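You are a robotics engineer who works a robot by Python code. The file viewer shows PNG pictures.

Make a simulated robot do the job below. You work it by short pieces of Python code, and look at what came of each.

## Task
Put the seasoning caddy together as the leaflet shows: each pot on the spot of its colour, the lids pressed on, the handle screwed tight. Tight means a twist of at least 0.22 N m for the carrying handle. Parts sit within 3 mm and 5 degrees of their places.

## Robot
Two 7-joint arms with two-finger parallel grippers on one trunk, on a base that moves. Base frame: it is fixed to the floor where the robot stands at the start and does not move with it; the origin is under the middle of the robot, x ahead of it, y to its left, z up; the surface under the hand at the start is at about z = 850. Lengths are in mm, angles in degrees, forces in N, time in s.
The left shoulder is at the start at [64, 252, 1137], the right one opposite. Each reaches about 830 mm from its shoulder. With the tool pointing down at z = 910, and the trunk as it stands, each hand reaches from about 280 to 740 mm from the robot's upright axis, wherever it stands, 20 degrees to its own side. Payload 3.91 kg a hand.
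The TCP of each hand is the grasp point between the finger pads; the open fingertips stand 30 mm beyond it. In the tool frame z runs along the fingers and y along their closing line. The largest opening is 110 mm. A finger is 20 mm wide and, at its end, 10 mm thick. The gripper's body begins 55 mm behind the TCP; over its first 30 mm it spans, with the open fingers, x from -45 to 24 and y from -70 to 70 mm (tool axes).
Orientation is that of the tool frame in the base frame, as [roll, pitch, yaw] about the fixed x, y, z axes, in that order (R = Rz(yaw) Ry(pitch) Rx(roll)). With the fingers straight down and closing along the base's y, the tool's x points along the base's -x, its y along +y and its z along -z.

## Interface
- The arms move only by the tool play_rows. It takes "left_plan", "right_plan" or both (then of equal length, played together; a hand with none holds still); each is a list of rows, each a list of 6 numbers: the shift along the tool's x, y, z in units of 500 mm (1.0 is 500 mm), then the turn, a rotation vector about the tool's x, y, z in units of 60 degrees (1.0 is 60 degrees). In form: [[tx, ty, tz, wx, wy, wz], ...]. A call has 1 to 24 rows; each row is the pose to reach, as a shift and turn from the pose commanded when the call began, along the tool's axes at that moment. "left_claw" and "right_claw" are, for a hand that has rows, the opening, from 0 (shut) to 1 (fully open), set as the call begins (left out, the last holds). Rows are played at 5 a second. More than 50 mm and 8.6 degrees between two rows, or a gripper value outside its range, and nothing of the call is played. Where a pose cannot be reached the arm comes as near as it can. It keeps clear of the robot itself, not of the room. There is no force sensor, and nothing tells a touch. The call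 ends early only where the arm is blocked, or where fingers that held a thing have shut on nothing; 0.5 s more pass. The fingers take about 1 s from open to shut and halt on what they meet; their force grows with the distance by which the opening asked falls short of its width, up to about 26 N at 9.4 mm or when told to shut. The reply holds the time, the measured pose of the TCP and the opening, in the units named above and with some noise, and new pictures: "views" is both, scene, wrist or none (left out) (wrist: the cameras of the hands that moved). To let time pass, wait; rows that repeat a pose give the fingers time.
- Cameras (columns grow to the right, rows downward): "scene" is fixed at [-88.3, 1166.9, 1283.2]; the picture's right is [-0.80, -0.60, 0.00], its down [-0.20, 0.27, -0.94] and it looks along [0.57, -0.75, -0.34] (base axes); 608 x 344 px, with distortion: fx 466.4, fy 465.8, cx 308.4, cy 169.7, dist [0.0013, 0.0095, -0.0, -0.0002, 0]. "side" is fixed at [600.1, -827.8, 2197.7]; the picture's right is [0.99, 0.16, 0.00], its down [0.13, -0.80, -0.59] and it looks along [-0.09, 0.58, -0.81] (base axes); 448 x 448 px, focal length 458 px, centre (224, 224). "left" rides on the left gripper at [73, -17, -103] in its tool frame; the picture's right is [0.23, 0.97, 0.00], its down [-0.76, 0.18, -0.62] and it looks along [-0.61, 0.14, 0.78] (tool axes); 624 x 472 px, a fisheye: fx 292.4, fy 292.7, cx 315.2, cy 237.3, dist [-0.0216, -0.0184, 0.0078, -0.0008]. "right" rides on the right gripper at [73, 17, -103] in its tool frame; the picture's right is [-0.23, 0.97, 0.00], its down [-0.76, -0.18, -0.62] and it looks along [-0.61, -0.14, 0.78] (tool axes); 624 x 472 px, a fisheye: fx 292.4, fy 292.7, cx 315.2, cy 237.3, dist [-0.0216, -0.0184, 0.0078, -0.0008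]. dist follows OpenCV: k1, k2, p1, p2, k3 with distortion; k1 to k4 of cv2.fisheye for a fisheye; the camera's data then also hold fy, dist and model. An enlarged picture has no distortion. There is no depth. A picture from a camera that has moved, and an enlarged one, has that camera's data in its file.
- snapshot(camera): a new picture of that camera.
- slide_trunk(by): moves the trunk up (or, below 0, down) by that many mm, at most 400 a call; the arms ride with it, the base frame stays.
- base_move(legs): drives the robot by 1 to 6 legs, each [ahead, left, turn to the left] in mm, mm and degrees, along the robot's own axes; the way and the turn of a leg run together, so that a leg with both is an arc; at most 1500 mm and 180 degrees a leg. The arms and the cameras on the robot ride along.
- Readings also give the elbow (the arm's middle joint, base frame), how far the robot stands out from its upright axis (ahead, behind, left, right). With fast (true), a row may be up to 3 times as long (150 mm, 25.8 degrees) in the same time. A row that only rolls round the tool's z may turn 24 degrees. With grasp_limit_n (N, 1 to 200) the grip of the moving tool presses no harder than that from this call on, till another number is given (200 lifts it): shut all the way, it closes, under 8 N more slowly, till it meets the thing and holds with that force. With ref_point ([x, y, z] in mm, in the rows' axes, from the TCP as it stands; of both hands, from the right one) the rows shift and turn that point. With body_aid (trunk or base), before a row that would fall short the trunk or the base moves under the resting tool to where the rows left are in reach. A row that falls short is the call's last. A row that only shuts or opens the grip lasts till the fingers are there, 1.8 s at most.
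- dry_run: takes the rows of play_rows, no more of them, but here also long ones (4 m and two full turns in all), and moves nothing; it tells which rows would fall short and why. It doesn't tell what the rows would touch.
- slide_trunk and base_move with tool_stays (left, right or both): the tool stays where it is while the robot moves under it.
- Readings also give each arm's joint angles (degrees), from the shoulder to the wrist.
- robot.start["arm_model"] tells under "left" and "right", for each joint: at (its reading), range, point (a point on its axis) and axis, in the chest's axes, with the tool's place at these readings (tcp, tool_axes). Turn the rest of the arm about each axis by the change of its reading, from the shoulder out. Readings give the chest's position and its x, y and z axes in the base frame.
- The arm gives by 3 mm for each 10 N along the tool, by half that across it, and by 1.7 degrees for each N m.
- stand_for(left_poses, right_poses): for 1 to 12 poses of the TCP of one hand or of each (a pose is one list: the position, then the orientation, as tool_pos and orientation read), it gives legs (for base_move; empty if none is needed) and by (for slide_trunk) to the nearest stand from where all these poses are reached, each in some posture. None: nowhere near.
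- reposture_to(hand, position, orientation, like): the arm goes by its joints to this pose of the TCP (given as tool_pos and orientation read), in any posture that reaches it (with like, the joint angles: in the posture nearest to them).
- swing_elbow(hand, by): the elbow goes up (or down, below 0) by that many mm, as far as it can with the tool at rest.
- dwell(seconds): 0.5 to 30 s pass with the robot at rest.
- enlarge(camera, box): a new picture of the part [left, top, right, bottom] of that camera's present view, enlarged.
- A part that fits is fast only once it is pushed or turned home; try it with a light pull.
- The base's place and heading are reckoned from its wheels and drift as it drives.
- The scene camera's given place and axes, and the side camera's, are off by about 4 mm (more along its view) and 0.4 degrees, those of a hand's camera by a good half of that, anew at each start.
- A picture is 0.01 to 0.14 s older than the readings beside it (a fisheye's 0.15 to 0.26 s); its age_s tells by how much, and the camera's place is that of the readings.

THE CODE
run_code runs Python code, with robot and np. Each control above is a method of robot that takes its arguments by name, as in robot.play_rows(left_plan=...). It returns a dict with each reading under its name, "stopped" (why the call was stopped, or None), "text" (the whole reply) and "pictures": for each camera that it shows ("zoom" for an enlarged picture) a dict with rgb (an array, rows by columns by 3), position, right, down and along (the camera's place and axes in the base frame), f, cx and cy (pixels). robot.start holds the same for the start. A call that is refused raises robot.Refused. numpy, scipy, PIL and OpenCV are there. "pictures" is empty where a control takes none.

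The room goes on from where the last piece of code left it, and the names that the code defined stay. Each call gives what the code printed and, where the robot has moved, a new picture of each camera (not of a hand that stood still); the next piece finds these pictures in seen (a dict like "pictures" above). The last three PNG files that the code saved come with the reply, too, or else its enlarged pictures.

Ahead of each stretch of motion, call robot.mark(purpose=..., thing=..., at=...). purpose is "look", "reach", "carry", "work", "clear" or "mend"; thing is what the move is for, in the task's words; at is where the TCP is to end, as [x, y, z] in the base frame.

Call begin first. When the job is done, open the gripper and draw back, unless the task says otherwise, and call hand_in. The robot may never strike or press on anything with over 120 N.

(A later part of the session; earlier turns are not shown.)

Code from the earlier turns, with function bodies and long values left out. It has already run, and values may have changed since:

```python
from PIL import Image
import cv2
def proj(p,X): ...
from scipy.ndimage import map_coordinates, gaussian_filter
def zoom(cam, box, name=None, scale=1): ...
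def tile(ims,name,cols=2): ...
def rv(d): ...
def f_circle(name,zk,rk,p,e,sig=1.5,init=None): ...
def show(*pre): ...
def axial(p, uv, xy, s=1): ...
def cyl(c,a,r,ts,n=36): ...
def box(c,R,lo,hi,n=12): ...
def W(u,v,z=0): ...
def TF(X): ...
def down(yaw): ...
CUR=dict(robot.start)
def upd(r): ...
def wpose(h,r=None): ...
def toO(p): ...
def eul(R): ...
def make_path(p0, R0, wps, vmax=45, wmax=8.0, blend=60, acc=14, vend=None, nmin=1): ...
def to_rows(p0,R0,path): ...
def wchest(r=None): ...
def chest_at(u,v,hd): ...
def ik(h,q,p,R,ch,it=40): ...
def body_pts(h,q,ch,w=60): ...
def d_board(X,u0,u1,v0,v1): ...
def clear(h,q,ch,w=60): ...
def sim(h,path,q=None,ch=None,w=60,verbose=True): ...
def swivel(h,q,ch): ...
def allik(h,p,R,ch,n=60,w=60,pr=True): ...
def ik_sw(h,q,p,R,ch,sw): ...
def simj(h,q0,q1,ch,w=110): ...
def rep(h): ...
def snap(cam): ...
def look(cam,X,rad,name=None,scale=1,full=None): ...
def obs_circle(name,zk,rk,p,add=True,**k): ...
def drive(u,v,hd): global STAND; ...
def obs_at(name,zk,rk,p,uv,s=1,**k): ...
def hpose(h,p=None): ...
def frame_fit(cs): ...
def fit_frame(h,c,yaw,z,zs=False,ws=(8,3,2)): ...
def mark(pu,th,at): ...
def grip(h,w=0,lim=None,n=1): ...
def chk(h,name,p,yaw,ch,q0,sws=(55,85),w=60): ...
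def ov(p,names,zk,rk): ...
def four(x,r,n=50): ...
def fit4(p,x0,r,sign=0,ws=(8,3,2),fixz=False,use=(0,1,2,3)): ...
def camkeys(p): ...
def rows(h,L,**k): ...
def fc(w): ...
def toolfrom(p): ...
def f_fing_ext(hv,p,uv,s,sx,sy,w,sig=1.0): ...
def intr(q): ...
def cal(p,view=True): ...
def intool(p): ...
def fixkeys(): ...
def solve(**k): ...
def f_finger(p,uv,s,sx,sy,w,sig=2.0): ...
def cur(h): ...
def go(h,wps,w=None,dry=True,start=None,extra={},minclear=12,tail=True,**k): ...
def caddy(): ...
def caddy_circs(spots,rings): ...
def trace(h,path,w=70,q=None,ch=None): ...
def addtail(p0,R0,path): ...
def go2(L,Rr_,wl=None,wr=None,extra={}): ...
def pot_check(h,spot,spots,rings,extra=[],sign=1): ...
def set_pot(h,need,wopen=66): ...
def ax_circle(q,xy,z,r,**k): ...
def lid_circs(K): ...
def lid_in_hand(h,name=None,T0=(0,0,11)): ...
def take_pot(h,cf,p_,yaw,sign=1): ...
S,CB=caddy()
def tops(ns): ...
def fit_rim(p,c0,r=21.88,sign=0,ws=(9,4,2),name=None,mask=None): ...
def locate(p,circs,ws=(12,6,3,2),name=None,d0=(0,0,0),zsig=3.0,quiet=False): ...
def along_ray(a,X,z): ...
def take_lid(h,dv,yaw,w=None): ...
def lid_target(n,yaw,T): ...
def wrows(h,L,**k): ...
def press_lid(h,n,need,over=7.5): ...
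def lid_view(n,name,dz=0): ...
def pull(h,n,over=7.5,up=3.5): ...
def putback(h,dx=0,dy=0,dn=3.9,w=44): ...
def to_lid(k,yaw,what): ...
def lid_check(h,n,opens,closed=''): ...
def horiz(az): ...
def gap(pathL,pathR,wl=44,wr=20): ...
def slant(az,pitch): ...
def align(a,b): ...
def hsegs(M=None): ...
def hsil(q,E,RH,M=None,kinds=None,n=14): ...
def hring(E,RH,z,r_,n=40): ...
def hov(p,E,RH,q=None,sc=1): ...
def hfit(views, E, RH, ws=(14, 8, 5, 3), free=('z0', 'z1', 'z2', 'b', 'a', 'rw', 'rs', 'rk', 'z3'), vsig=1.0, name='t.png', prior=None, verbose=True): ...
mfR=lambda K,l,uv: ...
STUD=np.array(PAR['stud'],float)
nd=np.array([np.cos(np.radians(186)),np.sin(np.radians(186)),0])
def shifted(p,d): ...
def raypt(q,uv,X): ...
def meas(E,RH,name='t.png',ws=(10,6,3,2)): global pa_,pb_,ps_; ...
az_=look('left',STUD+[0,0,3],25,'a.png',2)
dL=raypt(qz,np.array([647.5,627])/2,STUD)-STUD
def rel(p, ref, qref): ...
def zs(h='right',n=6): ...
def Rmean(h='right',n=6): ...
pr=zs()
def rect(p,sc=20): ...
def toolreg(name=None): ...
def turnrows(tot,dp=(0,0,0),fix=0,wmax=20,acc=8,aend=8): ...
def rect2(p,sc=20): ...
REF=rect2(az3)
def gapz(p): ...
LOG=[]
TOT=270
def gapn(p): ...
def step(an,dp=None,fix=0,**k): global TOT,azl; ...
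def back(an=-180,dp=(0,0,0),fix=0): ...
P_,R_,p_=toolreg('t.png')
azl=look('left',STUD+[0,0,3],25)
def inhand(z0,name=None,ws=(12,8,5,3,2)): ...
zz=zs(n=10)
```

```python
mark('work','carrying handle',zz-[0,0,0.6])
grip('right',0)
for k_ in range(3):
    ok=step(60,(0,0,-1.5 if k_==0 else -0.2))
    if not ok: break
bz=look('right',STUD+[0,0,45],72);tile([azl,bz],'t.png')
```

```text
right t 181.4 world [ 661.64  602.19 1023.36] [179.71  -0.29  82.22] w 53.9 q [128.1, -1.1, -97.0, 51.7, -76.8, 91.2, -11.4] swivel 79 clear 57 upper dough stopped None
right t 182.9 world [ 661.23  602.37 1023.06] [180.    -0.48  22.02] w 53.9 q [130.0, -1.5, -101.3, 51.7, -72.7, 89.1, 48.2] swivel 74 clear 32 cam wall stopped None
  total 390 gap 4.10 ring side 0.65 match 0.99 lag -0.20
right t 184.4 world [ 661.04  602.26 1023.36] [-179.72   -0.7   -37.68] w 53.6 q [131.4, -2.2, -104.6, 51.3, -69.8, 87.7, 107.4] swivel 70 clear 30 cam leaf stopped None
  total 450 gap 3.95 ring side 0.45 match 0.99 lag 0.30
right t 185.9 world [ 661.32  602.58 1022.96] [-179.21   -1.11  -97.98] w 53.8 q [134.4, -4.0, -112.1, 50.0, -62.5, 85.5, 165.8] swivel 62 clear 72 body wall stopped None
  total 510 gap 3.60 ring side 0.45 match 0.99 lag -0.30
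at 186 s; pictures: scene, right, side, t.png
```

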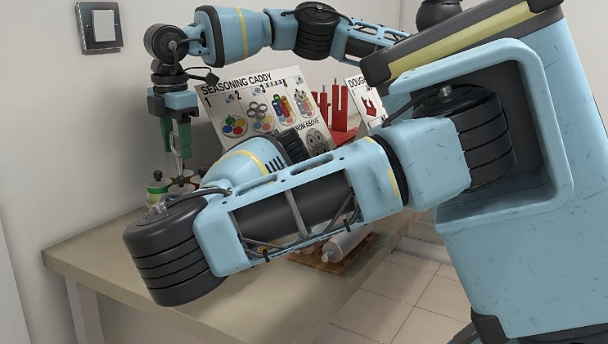

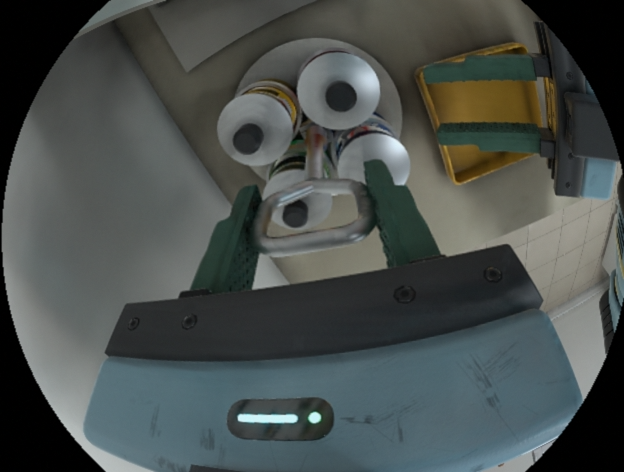

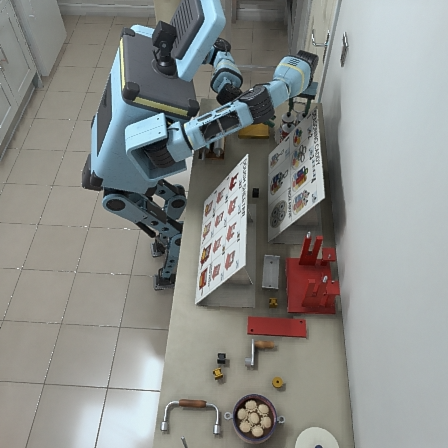

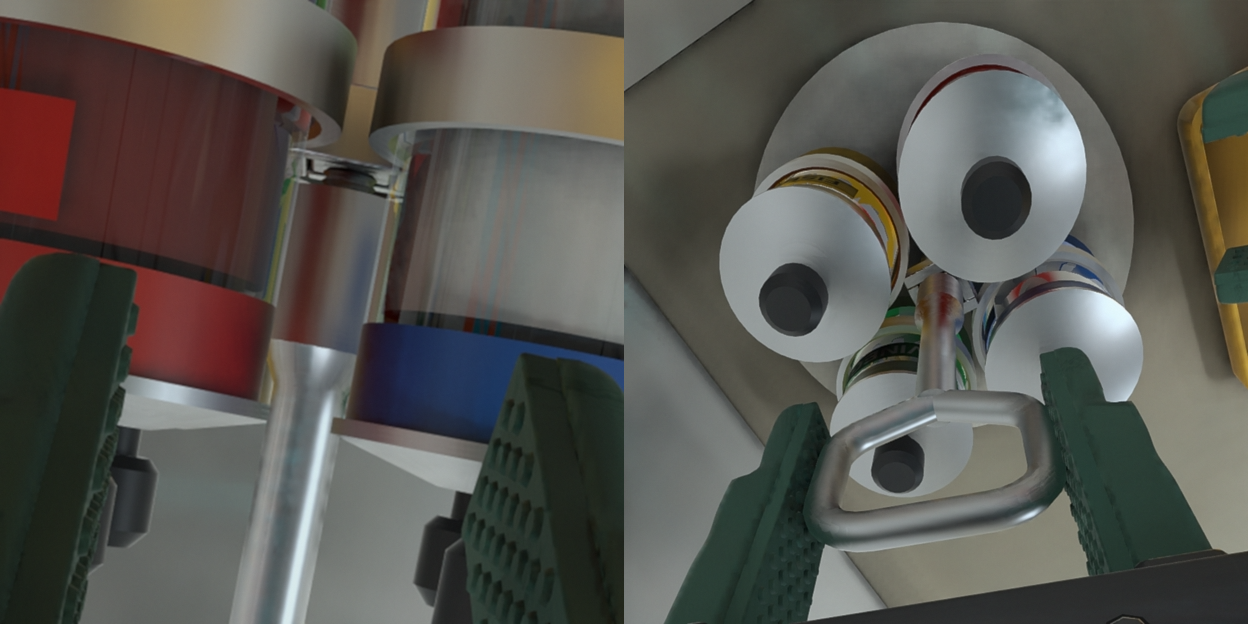

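```python
_tr=turnrows
def turnrows(tot,dp=(0,0,0),fix=None,**k):
    out=_tr(tot,dp,fix or 0,**k)
    if fix is None: out=[tuple(np.r_[o[:3],0,0,np.sign(o[5])*np.linalg.norm(o[3:])]) for o in out]
    return out
def stroke(parts=(90,90),fix=None,press=1.5):
    mark('work','carrying handle',wpose('right')[0])
    if fix:
        grip('right',70);rows('right',turnrows(-180,(0,0,press),fix,wmax=23.5,acc=12,aend=10))
    else: back(-180,(0,0,press),None)
    e,lp=inhand(wpose('right')[0][2]-898.66-LOG[-1][1])
    if abs(lp[1])>1.8 or abs(lp[0])>3: print('off centre');return False
    grip('right',0)
    for k_,an in enumerate(parts):
        ok=step(an,(0,0,-1.25*an/360-(press if k_==0 else 0)),None,wmax=22,acc=10,aend=10)
        if not ok: break
    return ok
print(stroke(fix=1.0))
bz=look('right',STUD+[0,0,45],72);tile([azl,bz],'t.png')
```

```text
right t 186.7 world [ 661.06  601.76 1022.86] [-179.91   -1.21  -98.08] w 69.7 q [134.2, -3.9, -111.9, 49.9, -62.1, 85.7, 165.6] swivel 62 clear 71 cam leaf stopped None
right t 189.0 world [ 660.98  601.36 1023.56] [179.81  -0.19  82.32] w 69.7 q [128.0, -1.1, -97.1, 51.7, -76.8, 91.2, -11.7] swivel 79 clear 57 upper dough stopped None
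in tool: end [  0.4   -0.25 120.69] loop [0.78 0.19 7.69] twist -0.82
right t 190.0 world [ 661.08  601.46 1023.46] [179.61   0.21  82.12] w 53.8 q [128.0, -1.4, -97.2, 51.3, -76.9, 91.4, -11.4] swivel 78 clear 58 upper dough stopped None
right t 191.7 world [ 660.87  601.65 1022.76] [179.59  -0.19  -7.98] w 53.8 q [131.0, -2.0, -103.3, 51.1, -70.6, 88.8, 77.7] swivel 72 clear 37 cam wall stopped None
  total 600 gap 3.45 ring side 1.00 match 0.99 lag -0.10
right t 193.5 world [ 661.3   602.98 1022.86] [179.59  -0.01 -98.28] w 53.5 q [133.4, -2.7, -108.8, 50.7, -64.4, 86.1, 166.5] swivel 66 clear 71 fore leaf stopped None
  total 690 gap 3.25 ring side 1.00 match 0.98 lag -0.30
True
at 193 s; pictures: scene, side, t.png
```

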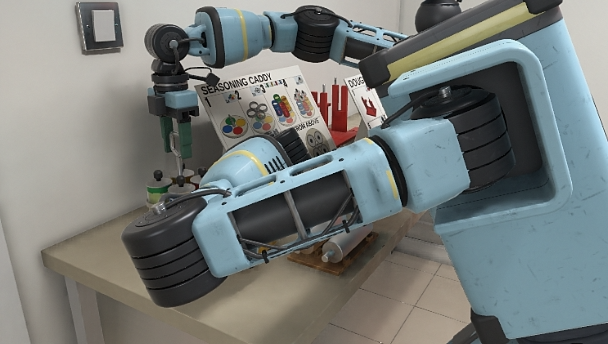

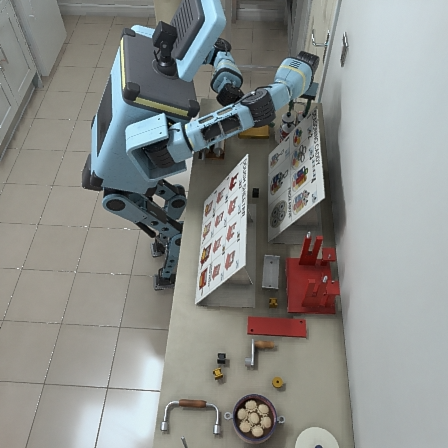

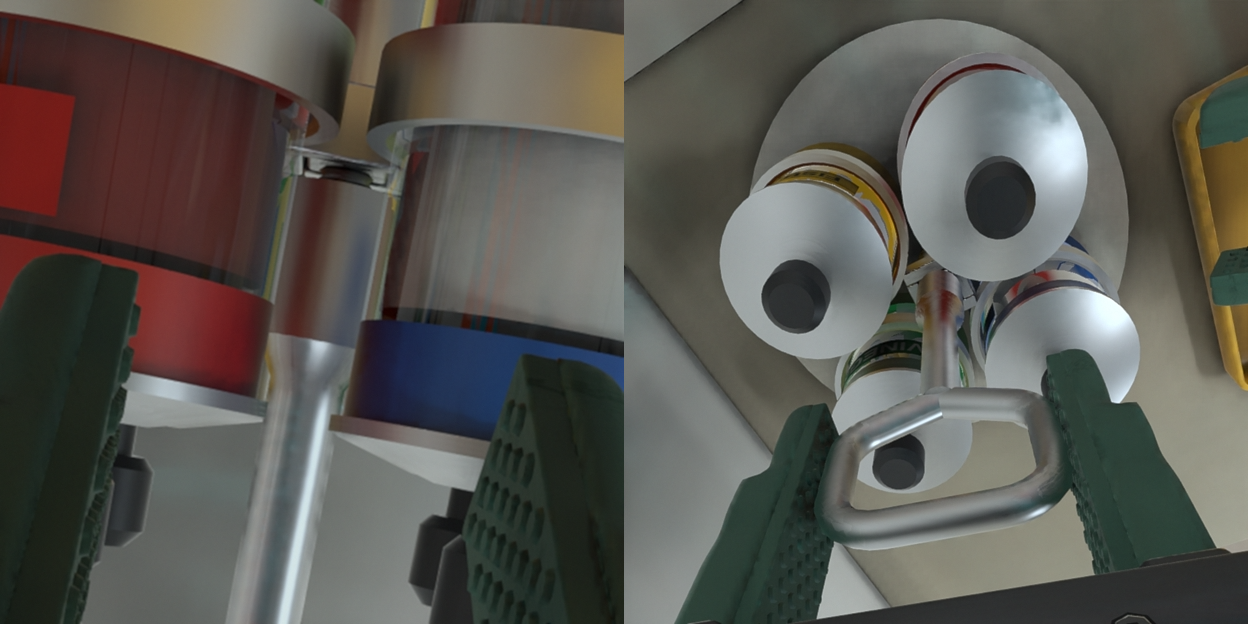

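```python
for _ in range(2):
    ok=stroke(press=1.0)
    if not ok: break
print(ok)
bz=look('right',STUD+[0,0,45],72);tile([azl,bz],'t.png')
```

```text
right t 196.3 world [ 661.55  601.99 1021.16] [179.71   0.01  82.22] w 69.4 q [128.0, -1.2, -96.9, 51.6, -77.1, 91.4, -11.4] swivel 79 clear 57 upper dough stopped None
in tool: end [  0.1    0.09 119.23] loop [0.82 0.82 6.24] twist 0.04
right t 197.4 world [ 662.41  600.83 1022.26] [-179.89    0.01   82.32] w 53.7 q [127.9, -1.4, -96.8, 50.9, -76.9, 91.7, -11.9] swivel 79 clear 56 upper dough stopped None
right t 199.1 world [ 662.    601.11 1021.96] [-179.51   -0.19   -7.98] w 53.6 q [130.7, -1.5, -103.0, 51.6, -70.8, 88.1, 77.8] swivel 72 clear 36 cam wall stopped None
  total 780 gap 2.80 ring side 0.50 match 0.98 lag -0.30
right t 200.8 world [ 663.06  601.76 1021.76] [-179.41   -0.11  -97.88] w 53.6 q [133.5, -2.6, -109.0, 51.4, -65.2, 85.6, 166.7] swivel 65 clear 70 cam leaf stopped None
  total 870 gap 2.45 ring side 0.75 match 0.98 lag 0.10
right t 203.7 world [ 661.83  600.3  1020.36] [-179.99   -0.09   82.12] w 69.5 q [128.1, -1.2, -97.2, 51.5, -76.6, 91.3, -11.5] swivel 79 clear 56 upper dough stopped None
in tool: end [  0.23   0.47 119.25] loop [0.95 0.84 6.25] twist 1.02
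right t 204.8 world [ 662.02  600.51 1020.36] [179.51   0.21  82.22] w 53.9 q [128.2, -1.2, -97.4, 51.8, -76.9, 91.1, -11.3] swivel 78 clear 56 upper dough stopped None
right t 206.6 world [ 662.01  600.71 1022.06] [179.39  -0.39  -8.38] w 53.4 q [130.2, -1.9, -102.5, 51.2, -71.8, 89.1, 78.3] swivel 73 clear 36 cam wall stopped None
  total 960 gap 2.15 ring side 1.10 match 0.98 lag -0.60
right t 208.3 world [ 662.95  600.05 1021.36] [179.29  -0.11 -98.38] w 53.4 q [133.3, -3.0, -109.6, 50.1, -63.6, 85.9, 166.0] swivel 65 clear 69 fore leaf stopped None
  total 1050 gap 1.95 ring side 0.95 match 0.97 lag -0.00
True
at 208 s; pictures: scene, side, t.png
```

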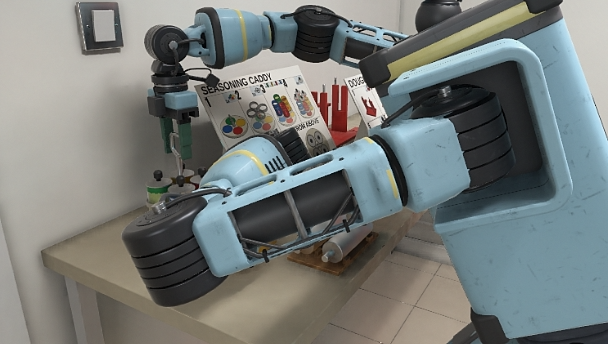

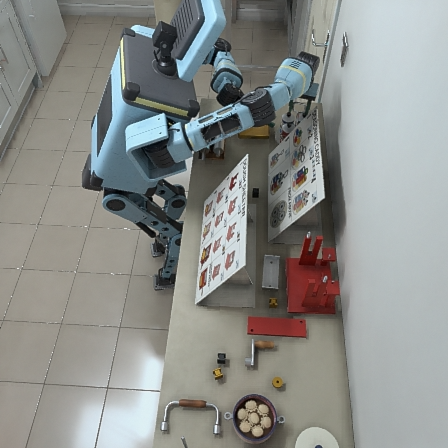

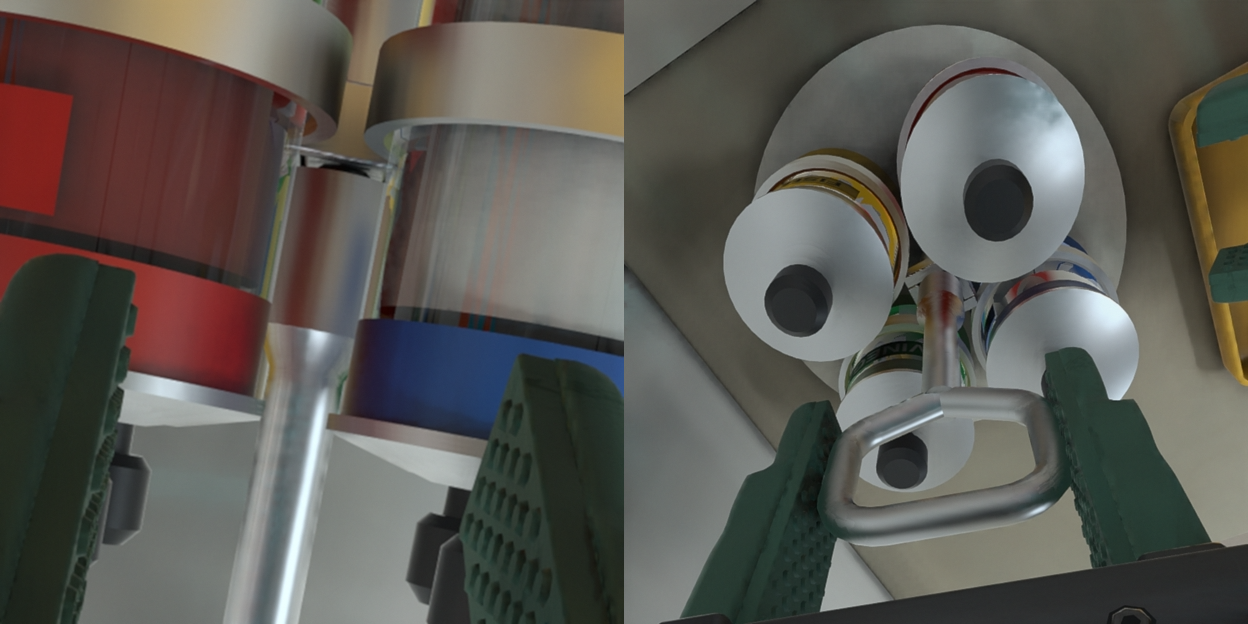

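```python
for parts in[(60,120),(75,105)]:
    ok=stroke(parts,press=1.0)
    if not ok: break
print(ok)
bz=look('right',STUD+[0,0,45],72);tile([azl,bz],'t.png');Image.fromarray(rect2(azl)[300:1000,200:800]).save('g.png')
```

```text
right t 211.2 world [ 661.16  601.77 1021.36] [179.71   0.01  82.32] w 69.6 q [127.5, -1.2, -96.2, 51.6, -77.9, 91.6, -11.4] swivel 80 clear 57 upper dough stopped None
in tool: end [ -0.26   0.14 119.65] loop [0.06 0.64 6.65] twist 1.01
right t 212.2 world [ 662.55  601.94 1019.76] [-179.79   -0.19   82.32] w 53.6 q [127.8, -1.3, -98.0, 51.2, -75.9, 90.7, -12.0] swivel 78 clear 58 upper dough stopped None
right t 213.6 world [ 662.26  601.82 1019.56] [-179.6    -0.18   21.72] w 53.5 q [129.0, -1.2, -100.4, 51.8, -73.6, 89.1, 48.4] swivel 75 clear 30 cam wall stopped None
  total 1110 gap 1.65 ring side 0.70 match 0.97 lag -0.60
right t 215.4 world [ 662.32  600.62 1019.76] [-179.31    0.19  -97.98] w 53.8 q [133.6, -2.6, -110.0, 51.8, -64.5, 84.8, 166.8] swivel 64 clear 69 cam leaf stopped None
  total 1230 gap 1.25 ring side 0.75 match 0.97 lag 0.30
right t 218.3 world [ 661.17  601.57 1020.66] [179.81   0.01  82.52] w 69.5 q [127.3, -1.1, -96.2, 51.8, -77.9, 91.6, -11.5] swivel 80 clear 55 upper dough stopped None
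in tool: end [  0.04   0.43 120.04] loop [0.28 0.9  7.05] twist 1.62
right t 219.4 world [ 662.17  601.52 1020.46] [179.41   0.11  82.02] w 53.6 q [127.4, -1.2, -96.4, 51.7, -78.2, 91.6, -11.0] swivel 79 clear 55 upper dough stopped None
right t 221.2 world [ 662.16  601.92 1020.16] [179.39  -0.09   6.92] w 53.6 q [130.1, -2.0, -101.4, 51.0, -72.9, 89.8, 63.0] swivel 74 clear 30 cam wall stopped None
  total 1305 gap 0.95 ring side 0.80 match 0.96 lag -0.10
right t 222.9 world [ 662.45  602.03 1019.96] [179.39  -0.01 -98.08] w 53.6 q [132.3, -2.8, -108.7, 50.4, -65.0, 85.9, 166.1] swivel 66 clear 67 fore leaf stopped None
  total 1410 gap 0.70 ring side 0.65 match 0.96 lag -0.00
True
at 223 s; pictures: scene, side, t.png, g.png
```

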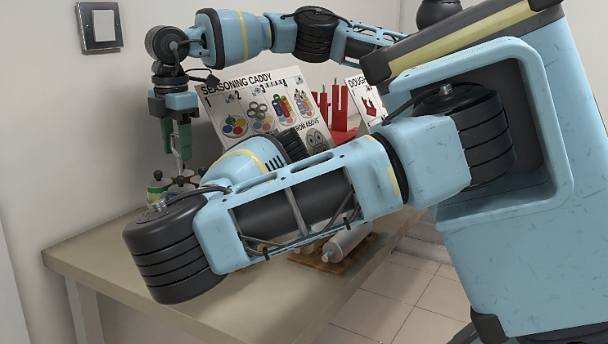

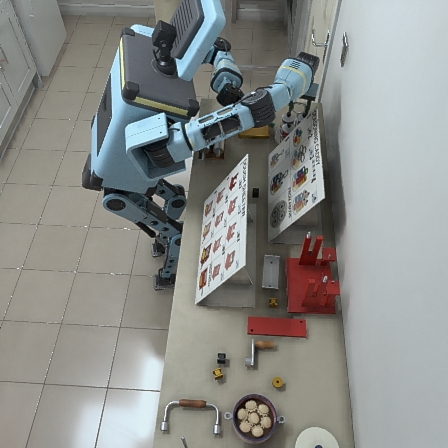

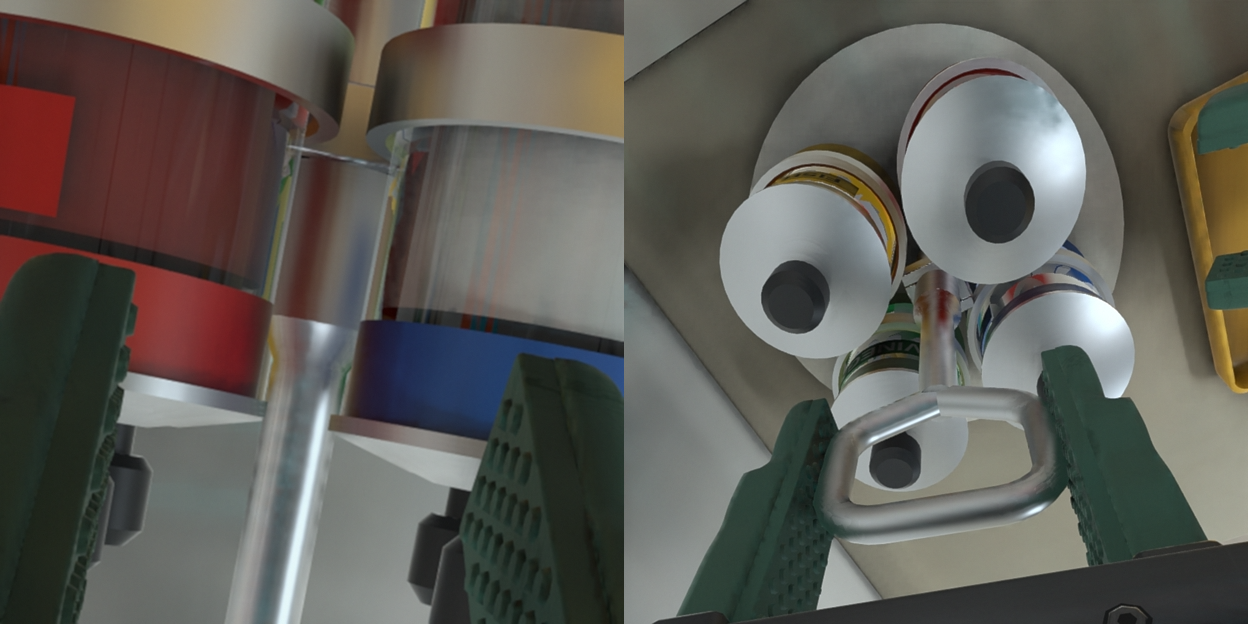

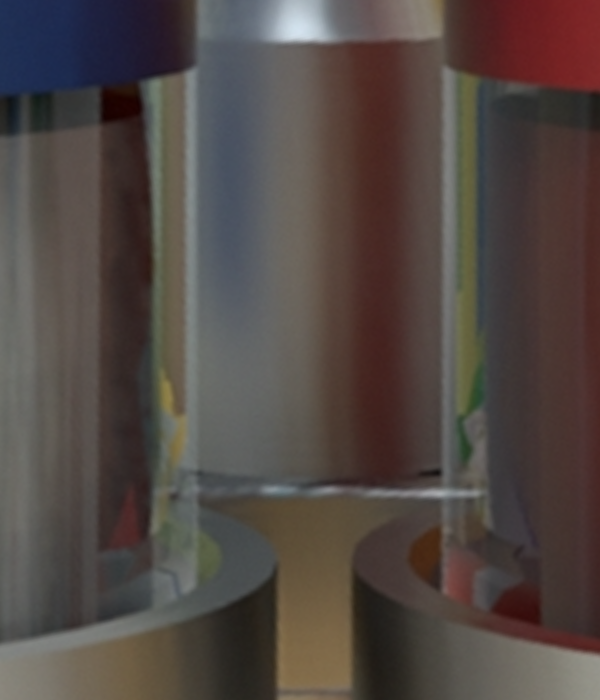

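```python
pl,Rl=cur('left');pL2,_=hpose('left',az_);print(pl,pL2-dL)
pl=(pl+pL2-dL)/2
Rp=slant(3,55);cpt=CB+72*nd;Pp=cpt-Rp@[10,0,30]
pathL=make_path(pl,Rl,[(Pp+nd*14+[0,0,28],None),(Pp+nd*1.5+[0,0,7],Rp),(Pp+[0,0,1.5],Rp)],blend=20,vend=5,nmin=12)
def dcaddy(X):
    out=[]
    for k in('sB','sR'):
        rr=np.linalg.norm(X[:,:2]-S[k][:2],axis=1)
        for r_,z0,z1 in[(26.5,862,940),(29.6,886,899),(9.5,940,961)]: out.append(np.hypot(np.maximum(rr-r_,0),np.maximum(0,np.maximum(X[:,2]-z1,z0-X[:,2]))).min())
    return min(out)
def fingers(p1,R1,w): return np.vstack([box(p1,R1,(-10,g*w/2,0),(10,g*(w/2+10),30),12) for g in(1,-1)]+[box(p1,R1,(-11,g*w/2,-52),(11,g*(w/2+14),5),12) for g in(1,-1)])
print([round(dcaddy(fingers(p1,R1,34 if i<5 else 0)),1) for i,(p1,R1) in enumerate(pathL)])
sim('left',pathL,w=10)
pr,Rr=cur('right');rwR=[(0,0,0,0,0,0)]*3+turnrows(-270,(0,0,9),None,wmax=23.5,acc=12,aend=10)
pathR=[(pr+Rr@np.array(o[:3]),Rr@rv(o[3:])) for o in rwR];print(len(pathL),len(pathR));gap(pathL,pathR,10,70);sim('right',pathR,w=70)
```

```text
[548.46 592.81 949.18] [548.88 592.29 949.03]
[np.float64(21.1), np.float64(18.9), np.float64(15.3), np.float64(10.5), np.float64(7.1), np.float64(9.1), np.float64(7.6), np.float64(5.5), np.float64(5.7), np.float64(6.7), np.float64(6.1), np.float64(5.8)]
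sim left n 12 err 0.1 clear 66 ('body', 'leaf', 11) q [ 97.  24. -84. 110.  40. -82.  71.] elbow [ 408.  820. 1036.]
12 17
arm gap [59, 62, 66, 70, 59, 56, 61, 74, 70, 52, 41, 40, 41, 45, 55, 65, 69]
sim right n 17 err 0.1 clear 26 ('cam', 'leaf', 5) q [ 126.   -2.  -93.   50.  -80.   94. -102.] elbow [ 562.  268. 1193.]
at 223 s; pictures: none, as the robot has not moved
```

```python
rwR=[(0,0,0,0,0,0)]+rwR;n=len(rwR)
pL=pathL+[pathL[-1]]*(n-len(pathL))
mark('reach','caddy base',Pp)
r=upd(robot.play_rows(left_plan=to_rows(pl,Rl,pL),right_plan=[[float(v) for v in np.r_[np.array(o[:3])/500,np.array(o[3:])/60]] for o in rwR],left_claw=0.0,right_claw=70/110));rep('left');rep('right')
zz=zs(n=8);print(zz)
al=look('left',cpt,60);bl=look('right',cpt,50);bz=look('right',STUD+[0,0,90],55);sz=look('scene',STUD+[0,0,70],120)
tile([al,bl,bz,sz],'t.png')
```

```text
left t 226.8 world [580.08 594.74 894.08] [-179.99   35.29 -177.27] w 0.0 q [97.0, 24.3, -83.8, 111.0, 39.4, -81.8, 70.4] swivel 103 clear 68 body leaf stopped None
right t 226.8 world [ 660.59  601.24 1028.16] [179.91   0.19 172.42] w 69.7 q [126.4, -1.1, -92.8, 51.4, -80.8, 93.6, -101.3] swivel 83 clear 51 body leaf stopped None
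[ 659.98  601.34 1027.66]
at 227 s; pictures: scene, right, left, side, t.png
```

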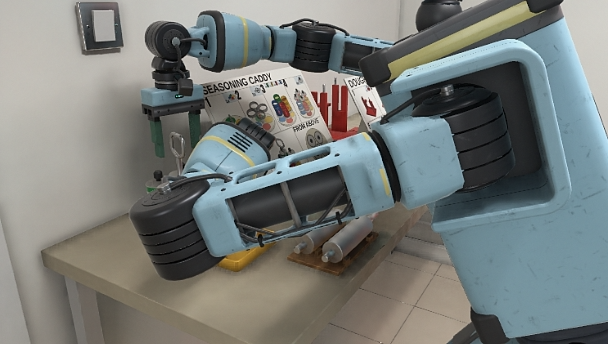

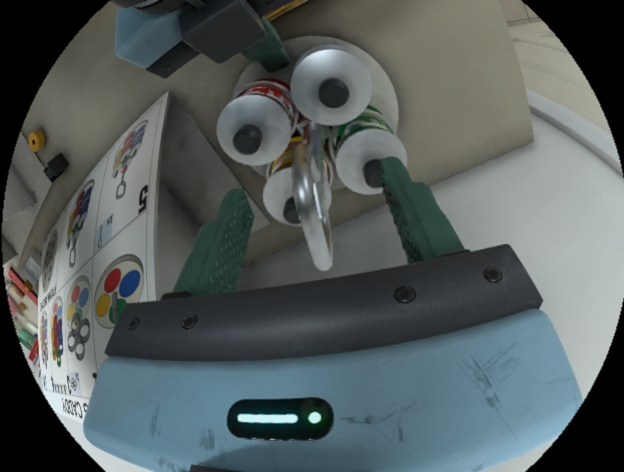

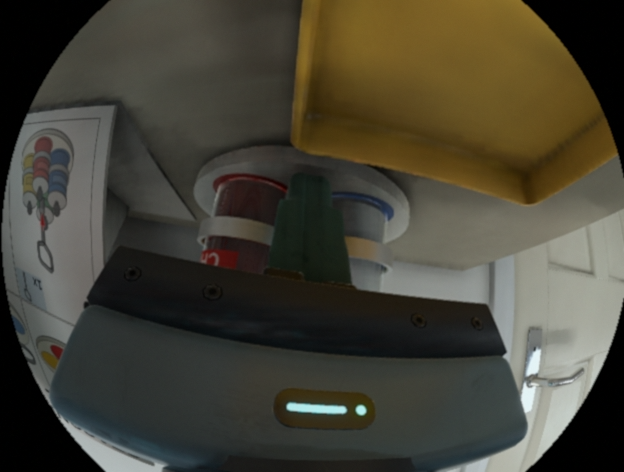

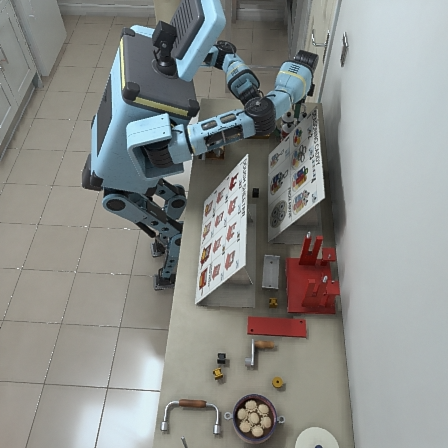

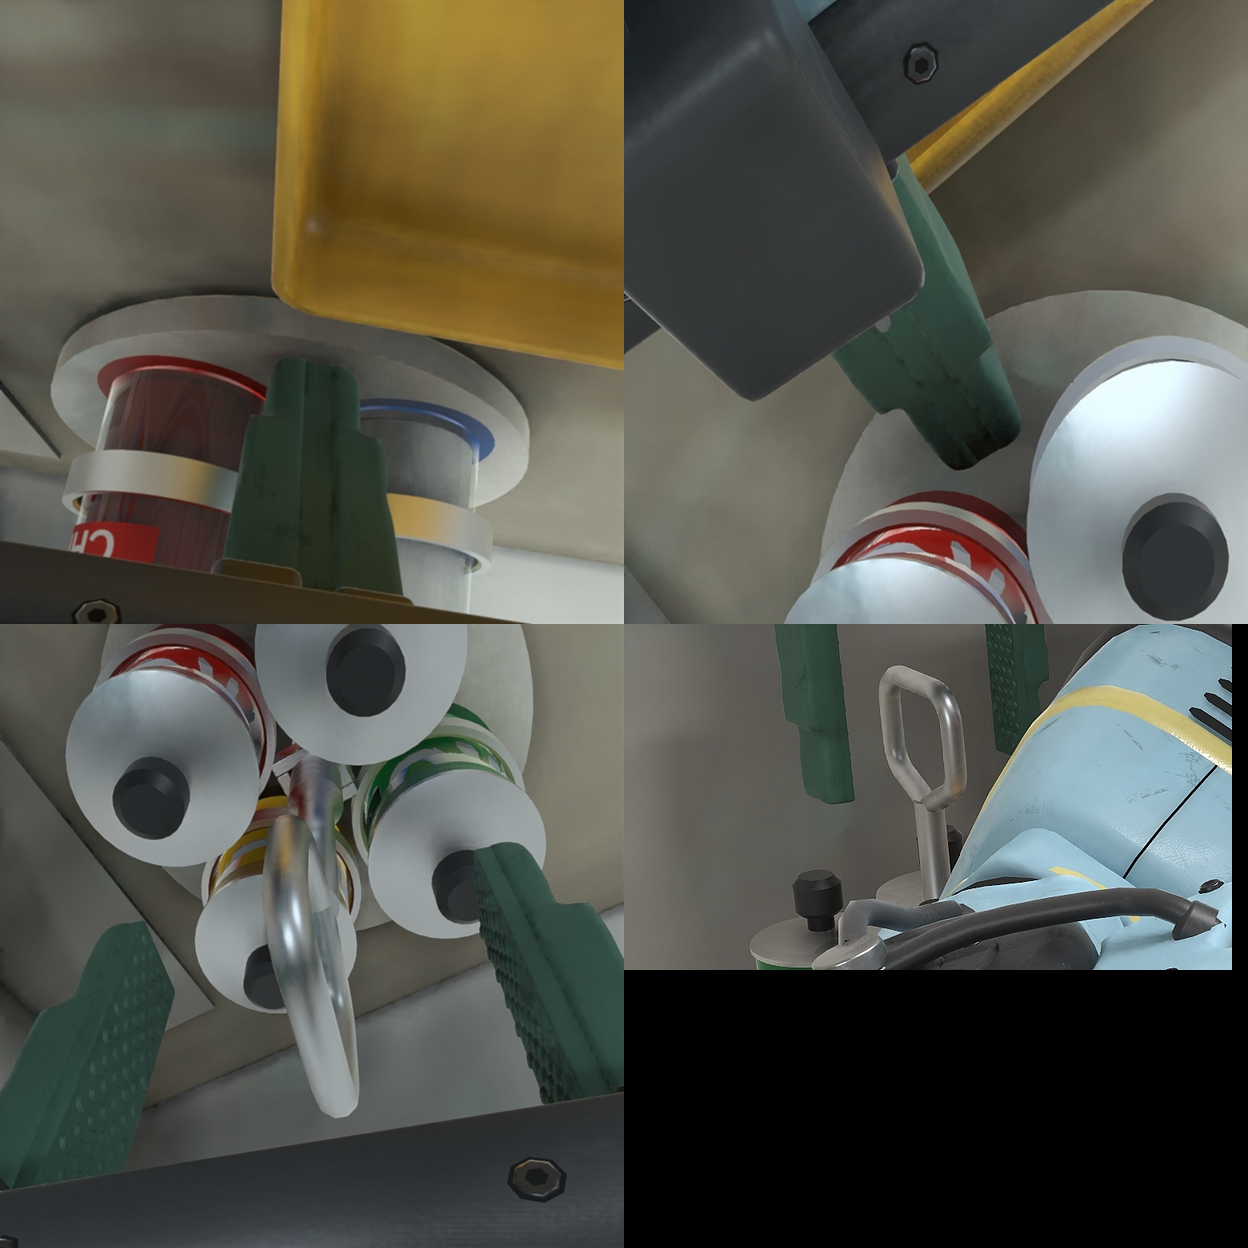

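```python
Rl=Rmean('left');dv=Rl.T@[0,0,-2.5]+[1.3,0,3.7]
Rr=Rmean();dr=Rr.T@[0.8,0,0]
mark('work','caddy base',Pp)
r=upd(robot.play_rows(left_plan=[[float(v) for v in np.r_[dv*f_/500,0,0,0]] for f_ in(.35,.7,.95,1)],right_plan=[[float(v) for v in np.r_[dr/500,0,0,0]]]*4,right_claw=0.0,grasp_limit_n=14));rep('left');rep('right');print('commanded',Rl@dv)
al2=look('left',cpt,60)
def camreg(p_):
    d=locate(p_,[(CB,79.9,0),(S['sB'],28.87,1),(S['sR'],28.87,1)],zsig=2,quiet=True);return cal(p_,False)['position']-d
print('moved',camreg(al2)-camreg(al))
bz=look('right',STUD+[0,0,90],55);sz=look('scene',STUD+[0,0,70],120)
tile([al,al2,bz,sz],'t.png')
```

```text
left t 228.0 world [580.49 594.46 892.18] [-179.99   35.59 -177.17] w 0.0 q [96.7, 24.2, -83.8, 110.8, 39.0, -81.7, 70.4] swivel 103 clear 68 body leaf stopped None
right t 228.0 world [ 660.81  600.75 1028.46] [-179.69    0.09  171.92] w 49.7 q [126.4, -1.5, -92.9, 50.4, -80.6, 94.1, -101.5] swivel 83 clear 52 body leaf stopped None
commanded [ 1.08  0.05 -6.27]
moved [-0.33 -0.19 -1.33]
at 230 s; pictures: scene, right, side, t.png
```

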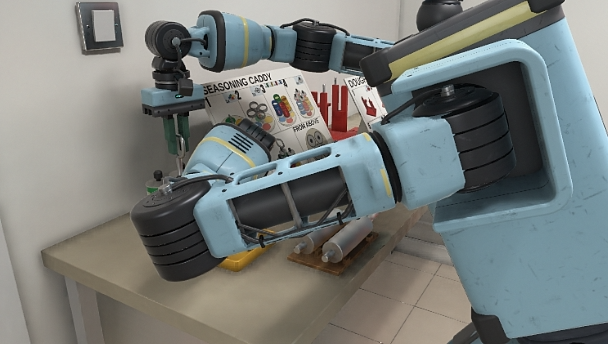

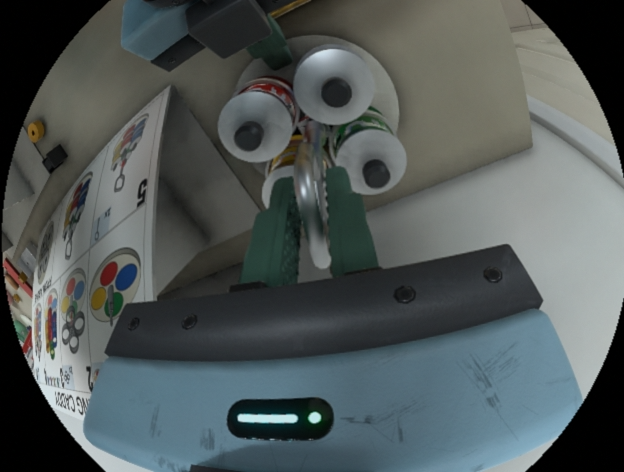

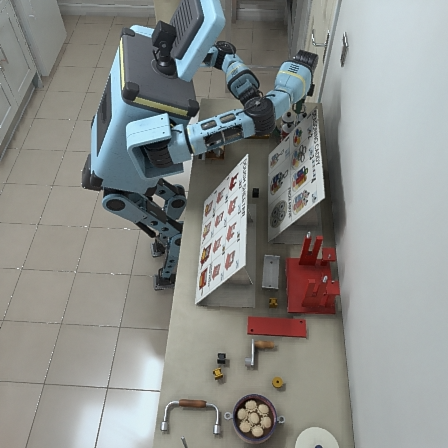

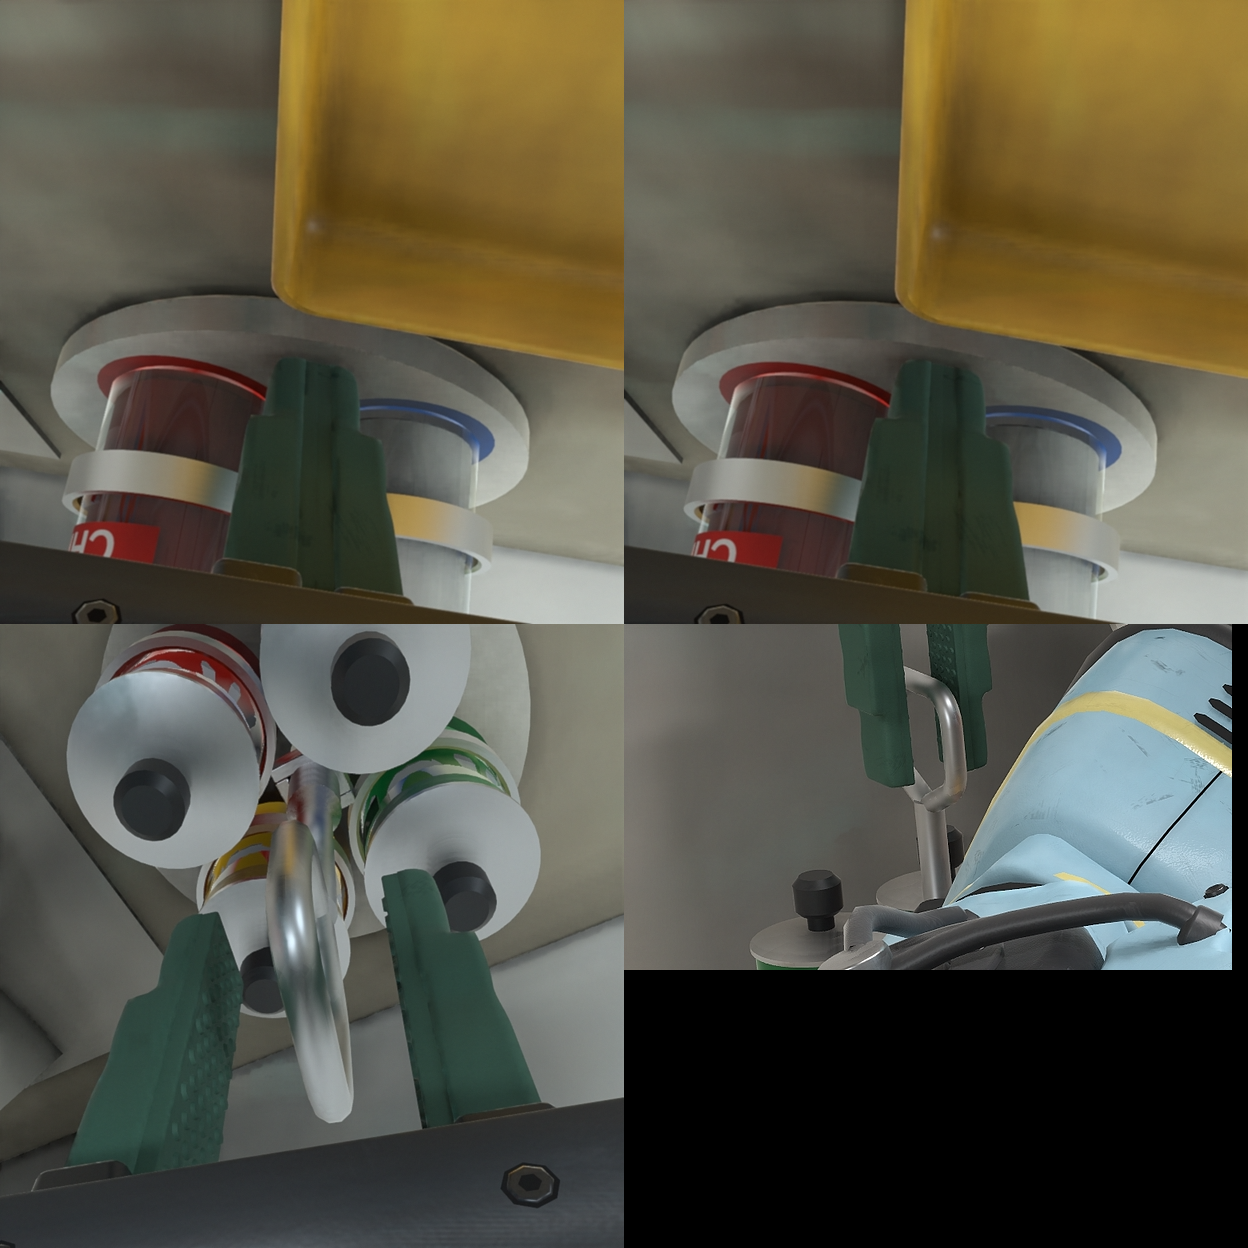

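```python
mark('work','carrying handle',zz)
grip('right',0)
bz=look('right',STUD+[0,0,100],45);sz=look('scene',STUD+[0,0,90],100);tile([bz,sz],'t.png')
```

```text
right t 230.2 world [ 660.58  601.34 1028.26] [179.91   0.29 172.02] w 7.2 q [126.4, -1.2, -92.8, 51.1, -80.8, 93.6, -101.2] swivel 83 clear 52 body leaf stopped None
at 230 s; pictures: scene, side, t.png
```

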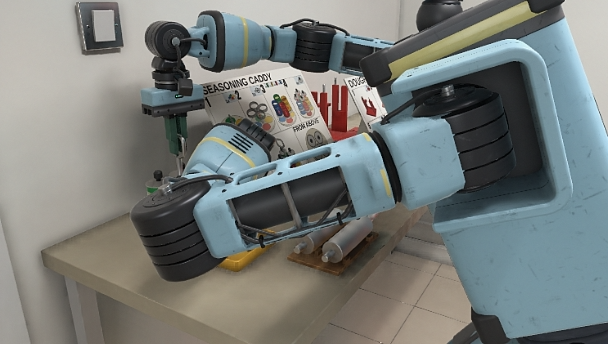

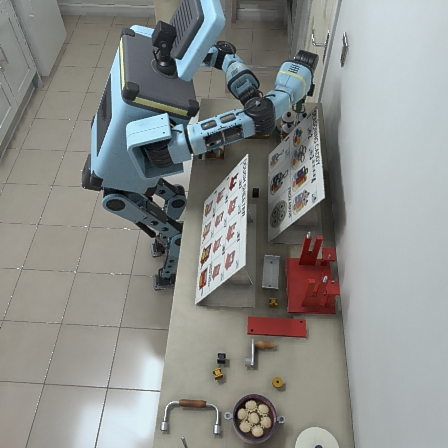

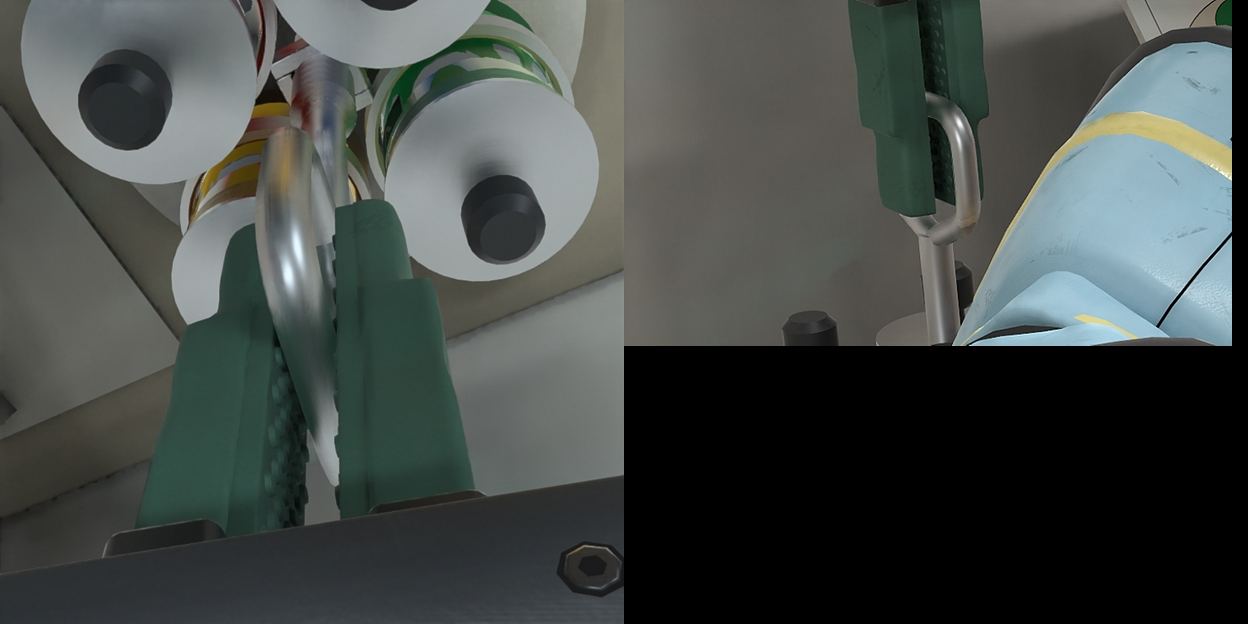

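```python
BOX=[250,110,380,280]
def barpic():
    p_=zoom('right',BOX);q=intool(p_)
    ys,zs_=np.meshgrid(np.arange(-16,16,.1),np.arange(0,34,.1));X=np.stack([np.full_like(ys,26),ys,zs_],-1)
    uv=proj(q,X.reshape(-1,3)).reshape(*ys.shape,2).astype(np.float32)-0.5
    return p_,cv2.remap(p_['rgb'],uv[...,0],uv[...,1],cv2.INTER_CUBIC)
pic0,bar0=barpic();W0=CUR['right_width'];Y0=eul(wpose('right')[1])[2];T0=TOT;PICS=[(TOT,pic0,bar0)]
def step2(an,**k):
    global TOT
    r=rows('right',turnrows(an,(0,0,-1.25*an/360),None,wmax=12,acc=8,aend=5),**k);TOT+=an
    lag=(eul(wpose('right')[1])[2]-(Y0-(TOT-T0))+180)%360-180;p_,b_=barpic();PICS.append((TOT,p_,b_))
    print('  total',TOT,'opening',CUR['right_width'],'lag %.2f'%lag)
    return CUR['right_width']<W0+0.6 and lag<0.6 and not r['stopped']
for _ in range(4):
    if not step2(25): break
tile([x_[1] for x_ in PICS],'t.png',3);tile([Image.fromarray(x_[2]) for x_ in PICS],'g.png',1)
```

```text
right t 231.3 world [ 660.76  601.75 1028.16] [179.82   0.39 147.22] w 7.2 q [126.6, -1.4, -93.4, 50.8, -80.2, 93.5, -76.6] swivel 82 clear 58 upper dough stopped None
  total 1435 opening 7.2 lag 0.20
right t 232.5 world [ 662.    601.11 1028.06] [179.82   0.3  122.62] w 13.6 q [126.9, -1.3, -94.0, 51.0, -79.7, 93.2, -52.0] swivel 82 clear 58 upper dough stopped None
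  total 1460 opening 13.6 lag 0.60
at 232 s; pictures: scene, right, side, t.png, g.png
```

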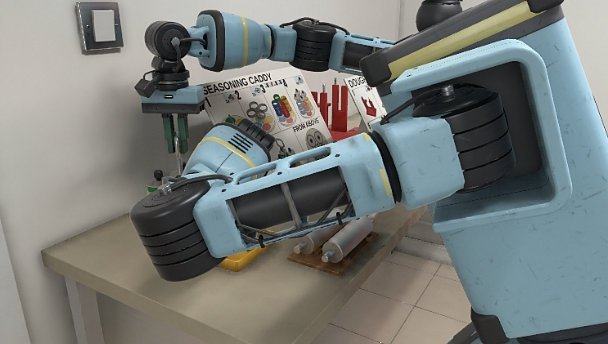

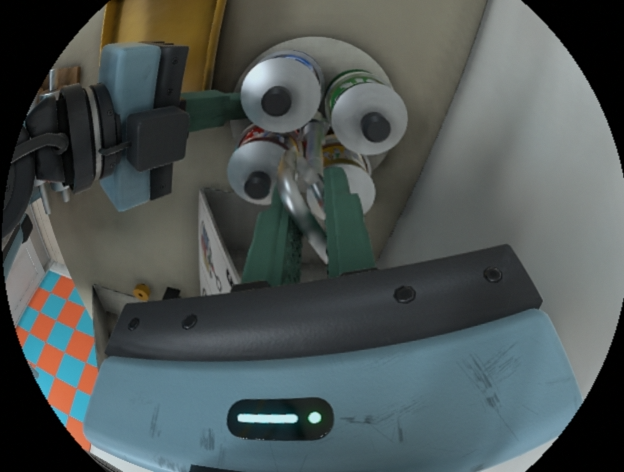

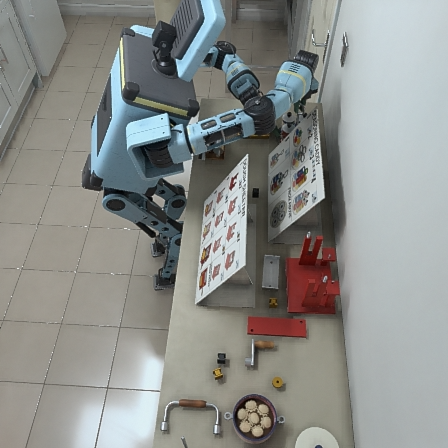

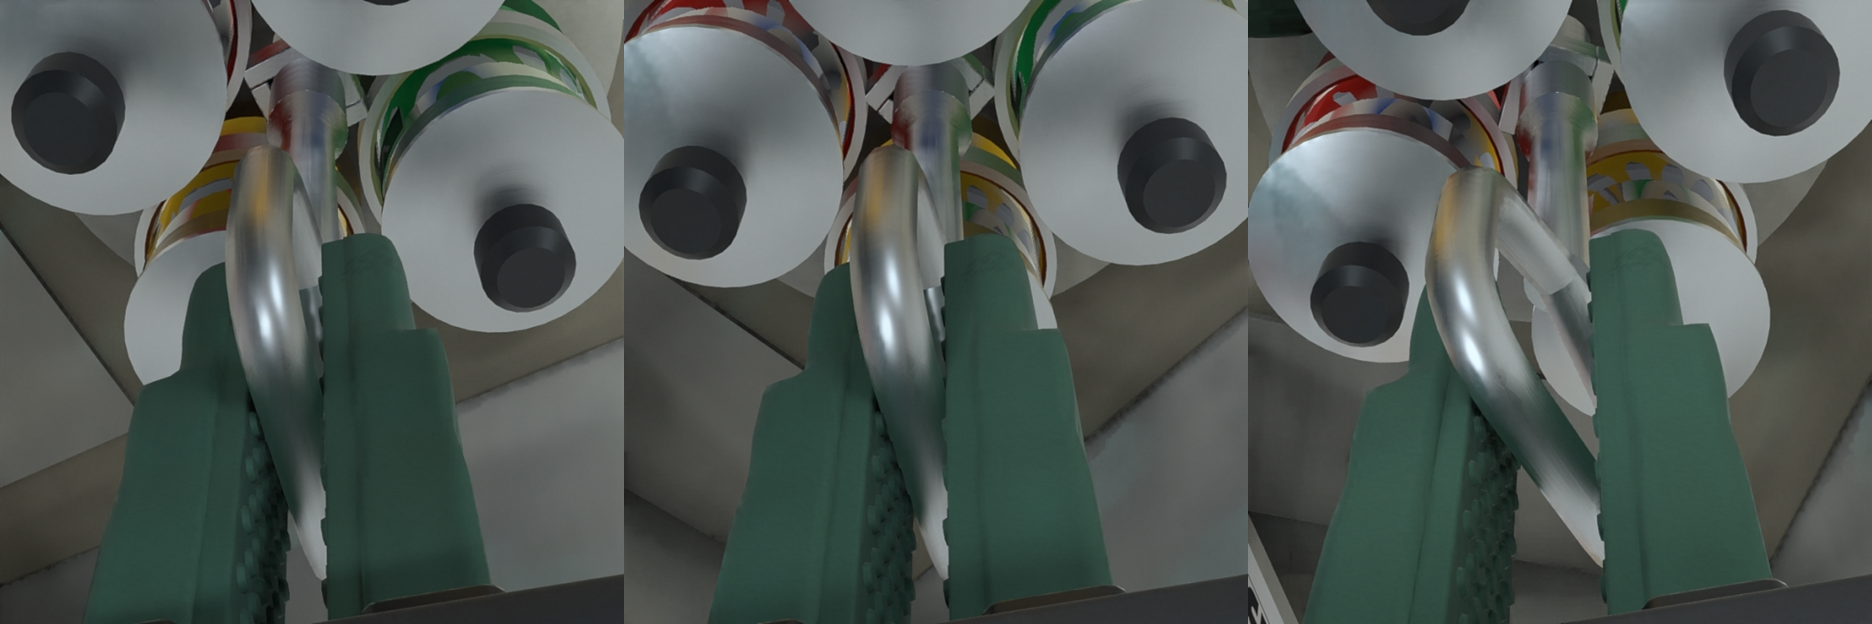

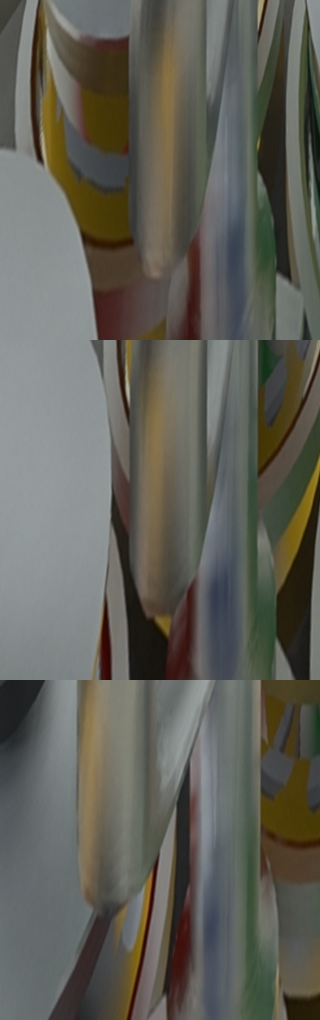

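```python
s_a=look('scene',STUD+[0,0,95],55)
r=rows('right',[(0,0,0,0,0,0),(0,0,0,0,0,1),(0,0,0,0,0,2),(0,0,0,0,0,3),(0,0,0,0,0,4)],right_claw=0.0,grasp_limit_n=22);TOT+=4
print('lag %.2f'%((eul(wpose('right')[1])[2]-(Y0-(TOT-T0))+180)%360-180),eul(Rmean()))
p_,b_=barpic();PICS.append((TOT,p_,b_));al3=look('left',cpt,60);s_b=look('scene',STUD+[0,0,95],55)
tile([PICS[-2][1],p_,al2,al3,s_a,s_b],'t.png')
```

```text
right t 233.8 world [ 662.12  600.61 1028.16] [179.92   0.3  119.42] w 14.4 q [127.0, -1.2, -94.1, 51.0, -79.6, 93.2, -48.7] swivel 82 clear 56 upper dough stopped None
lag 1.40 [179.85   0.43 119.21]
at 234 s; pictures: scene, right, side, t.png
```

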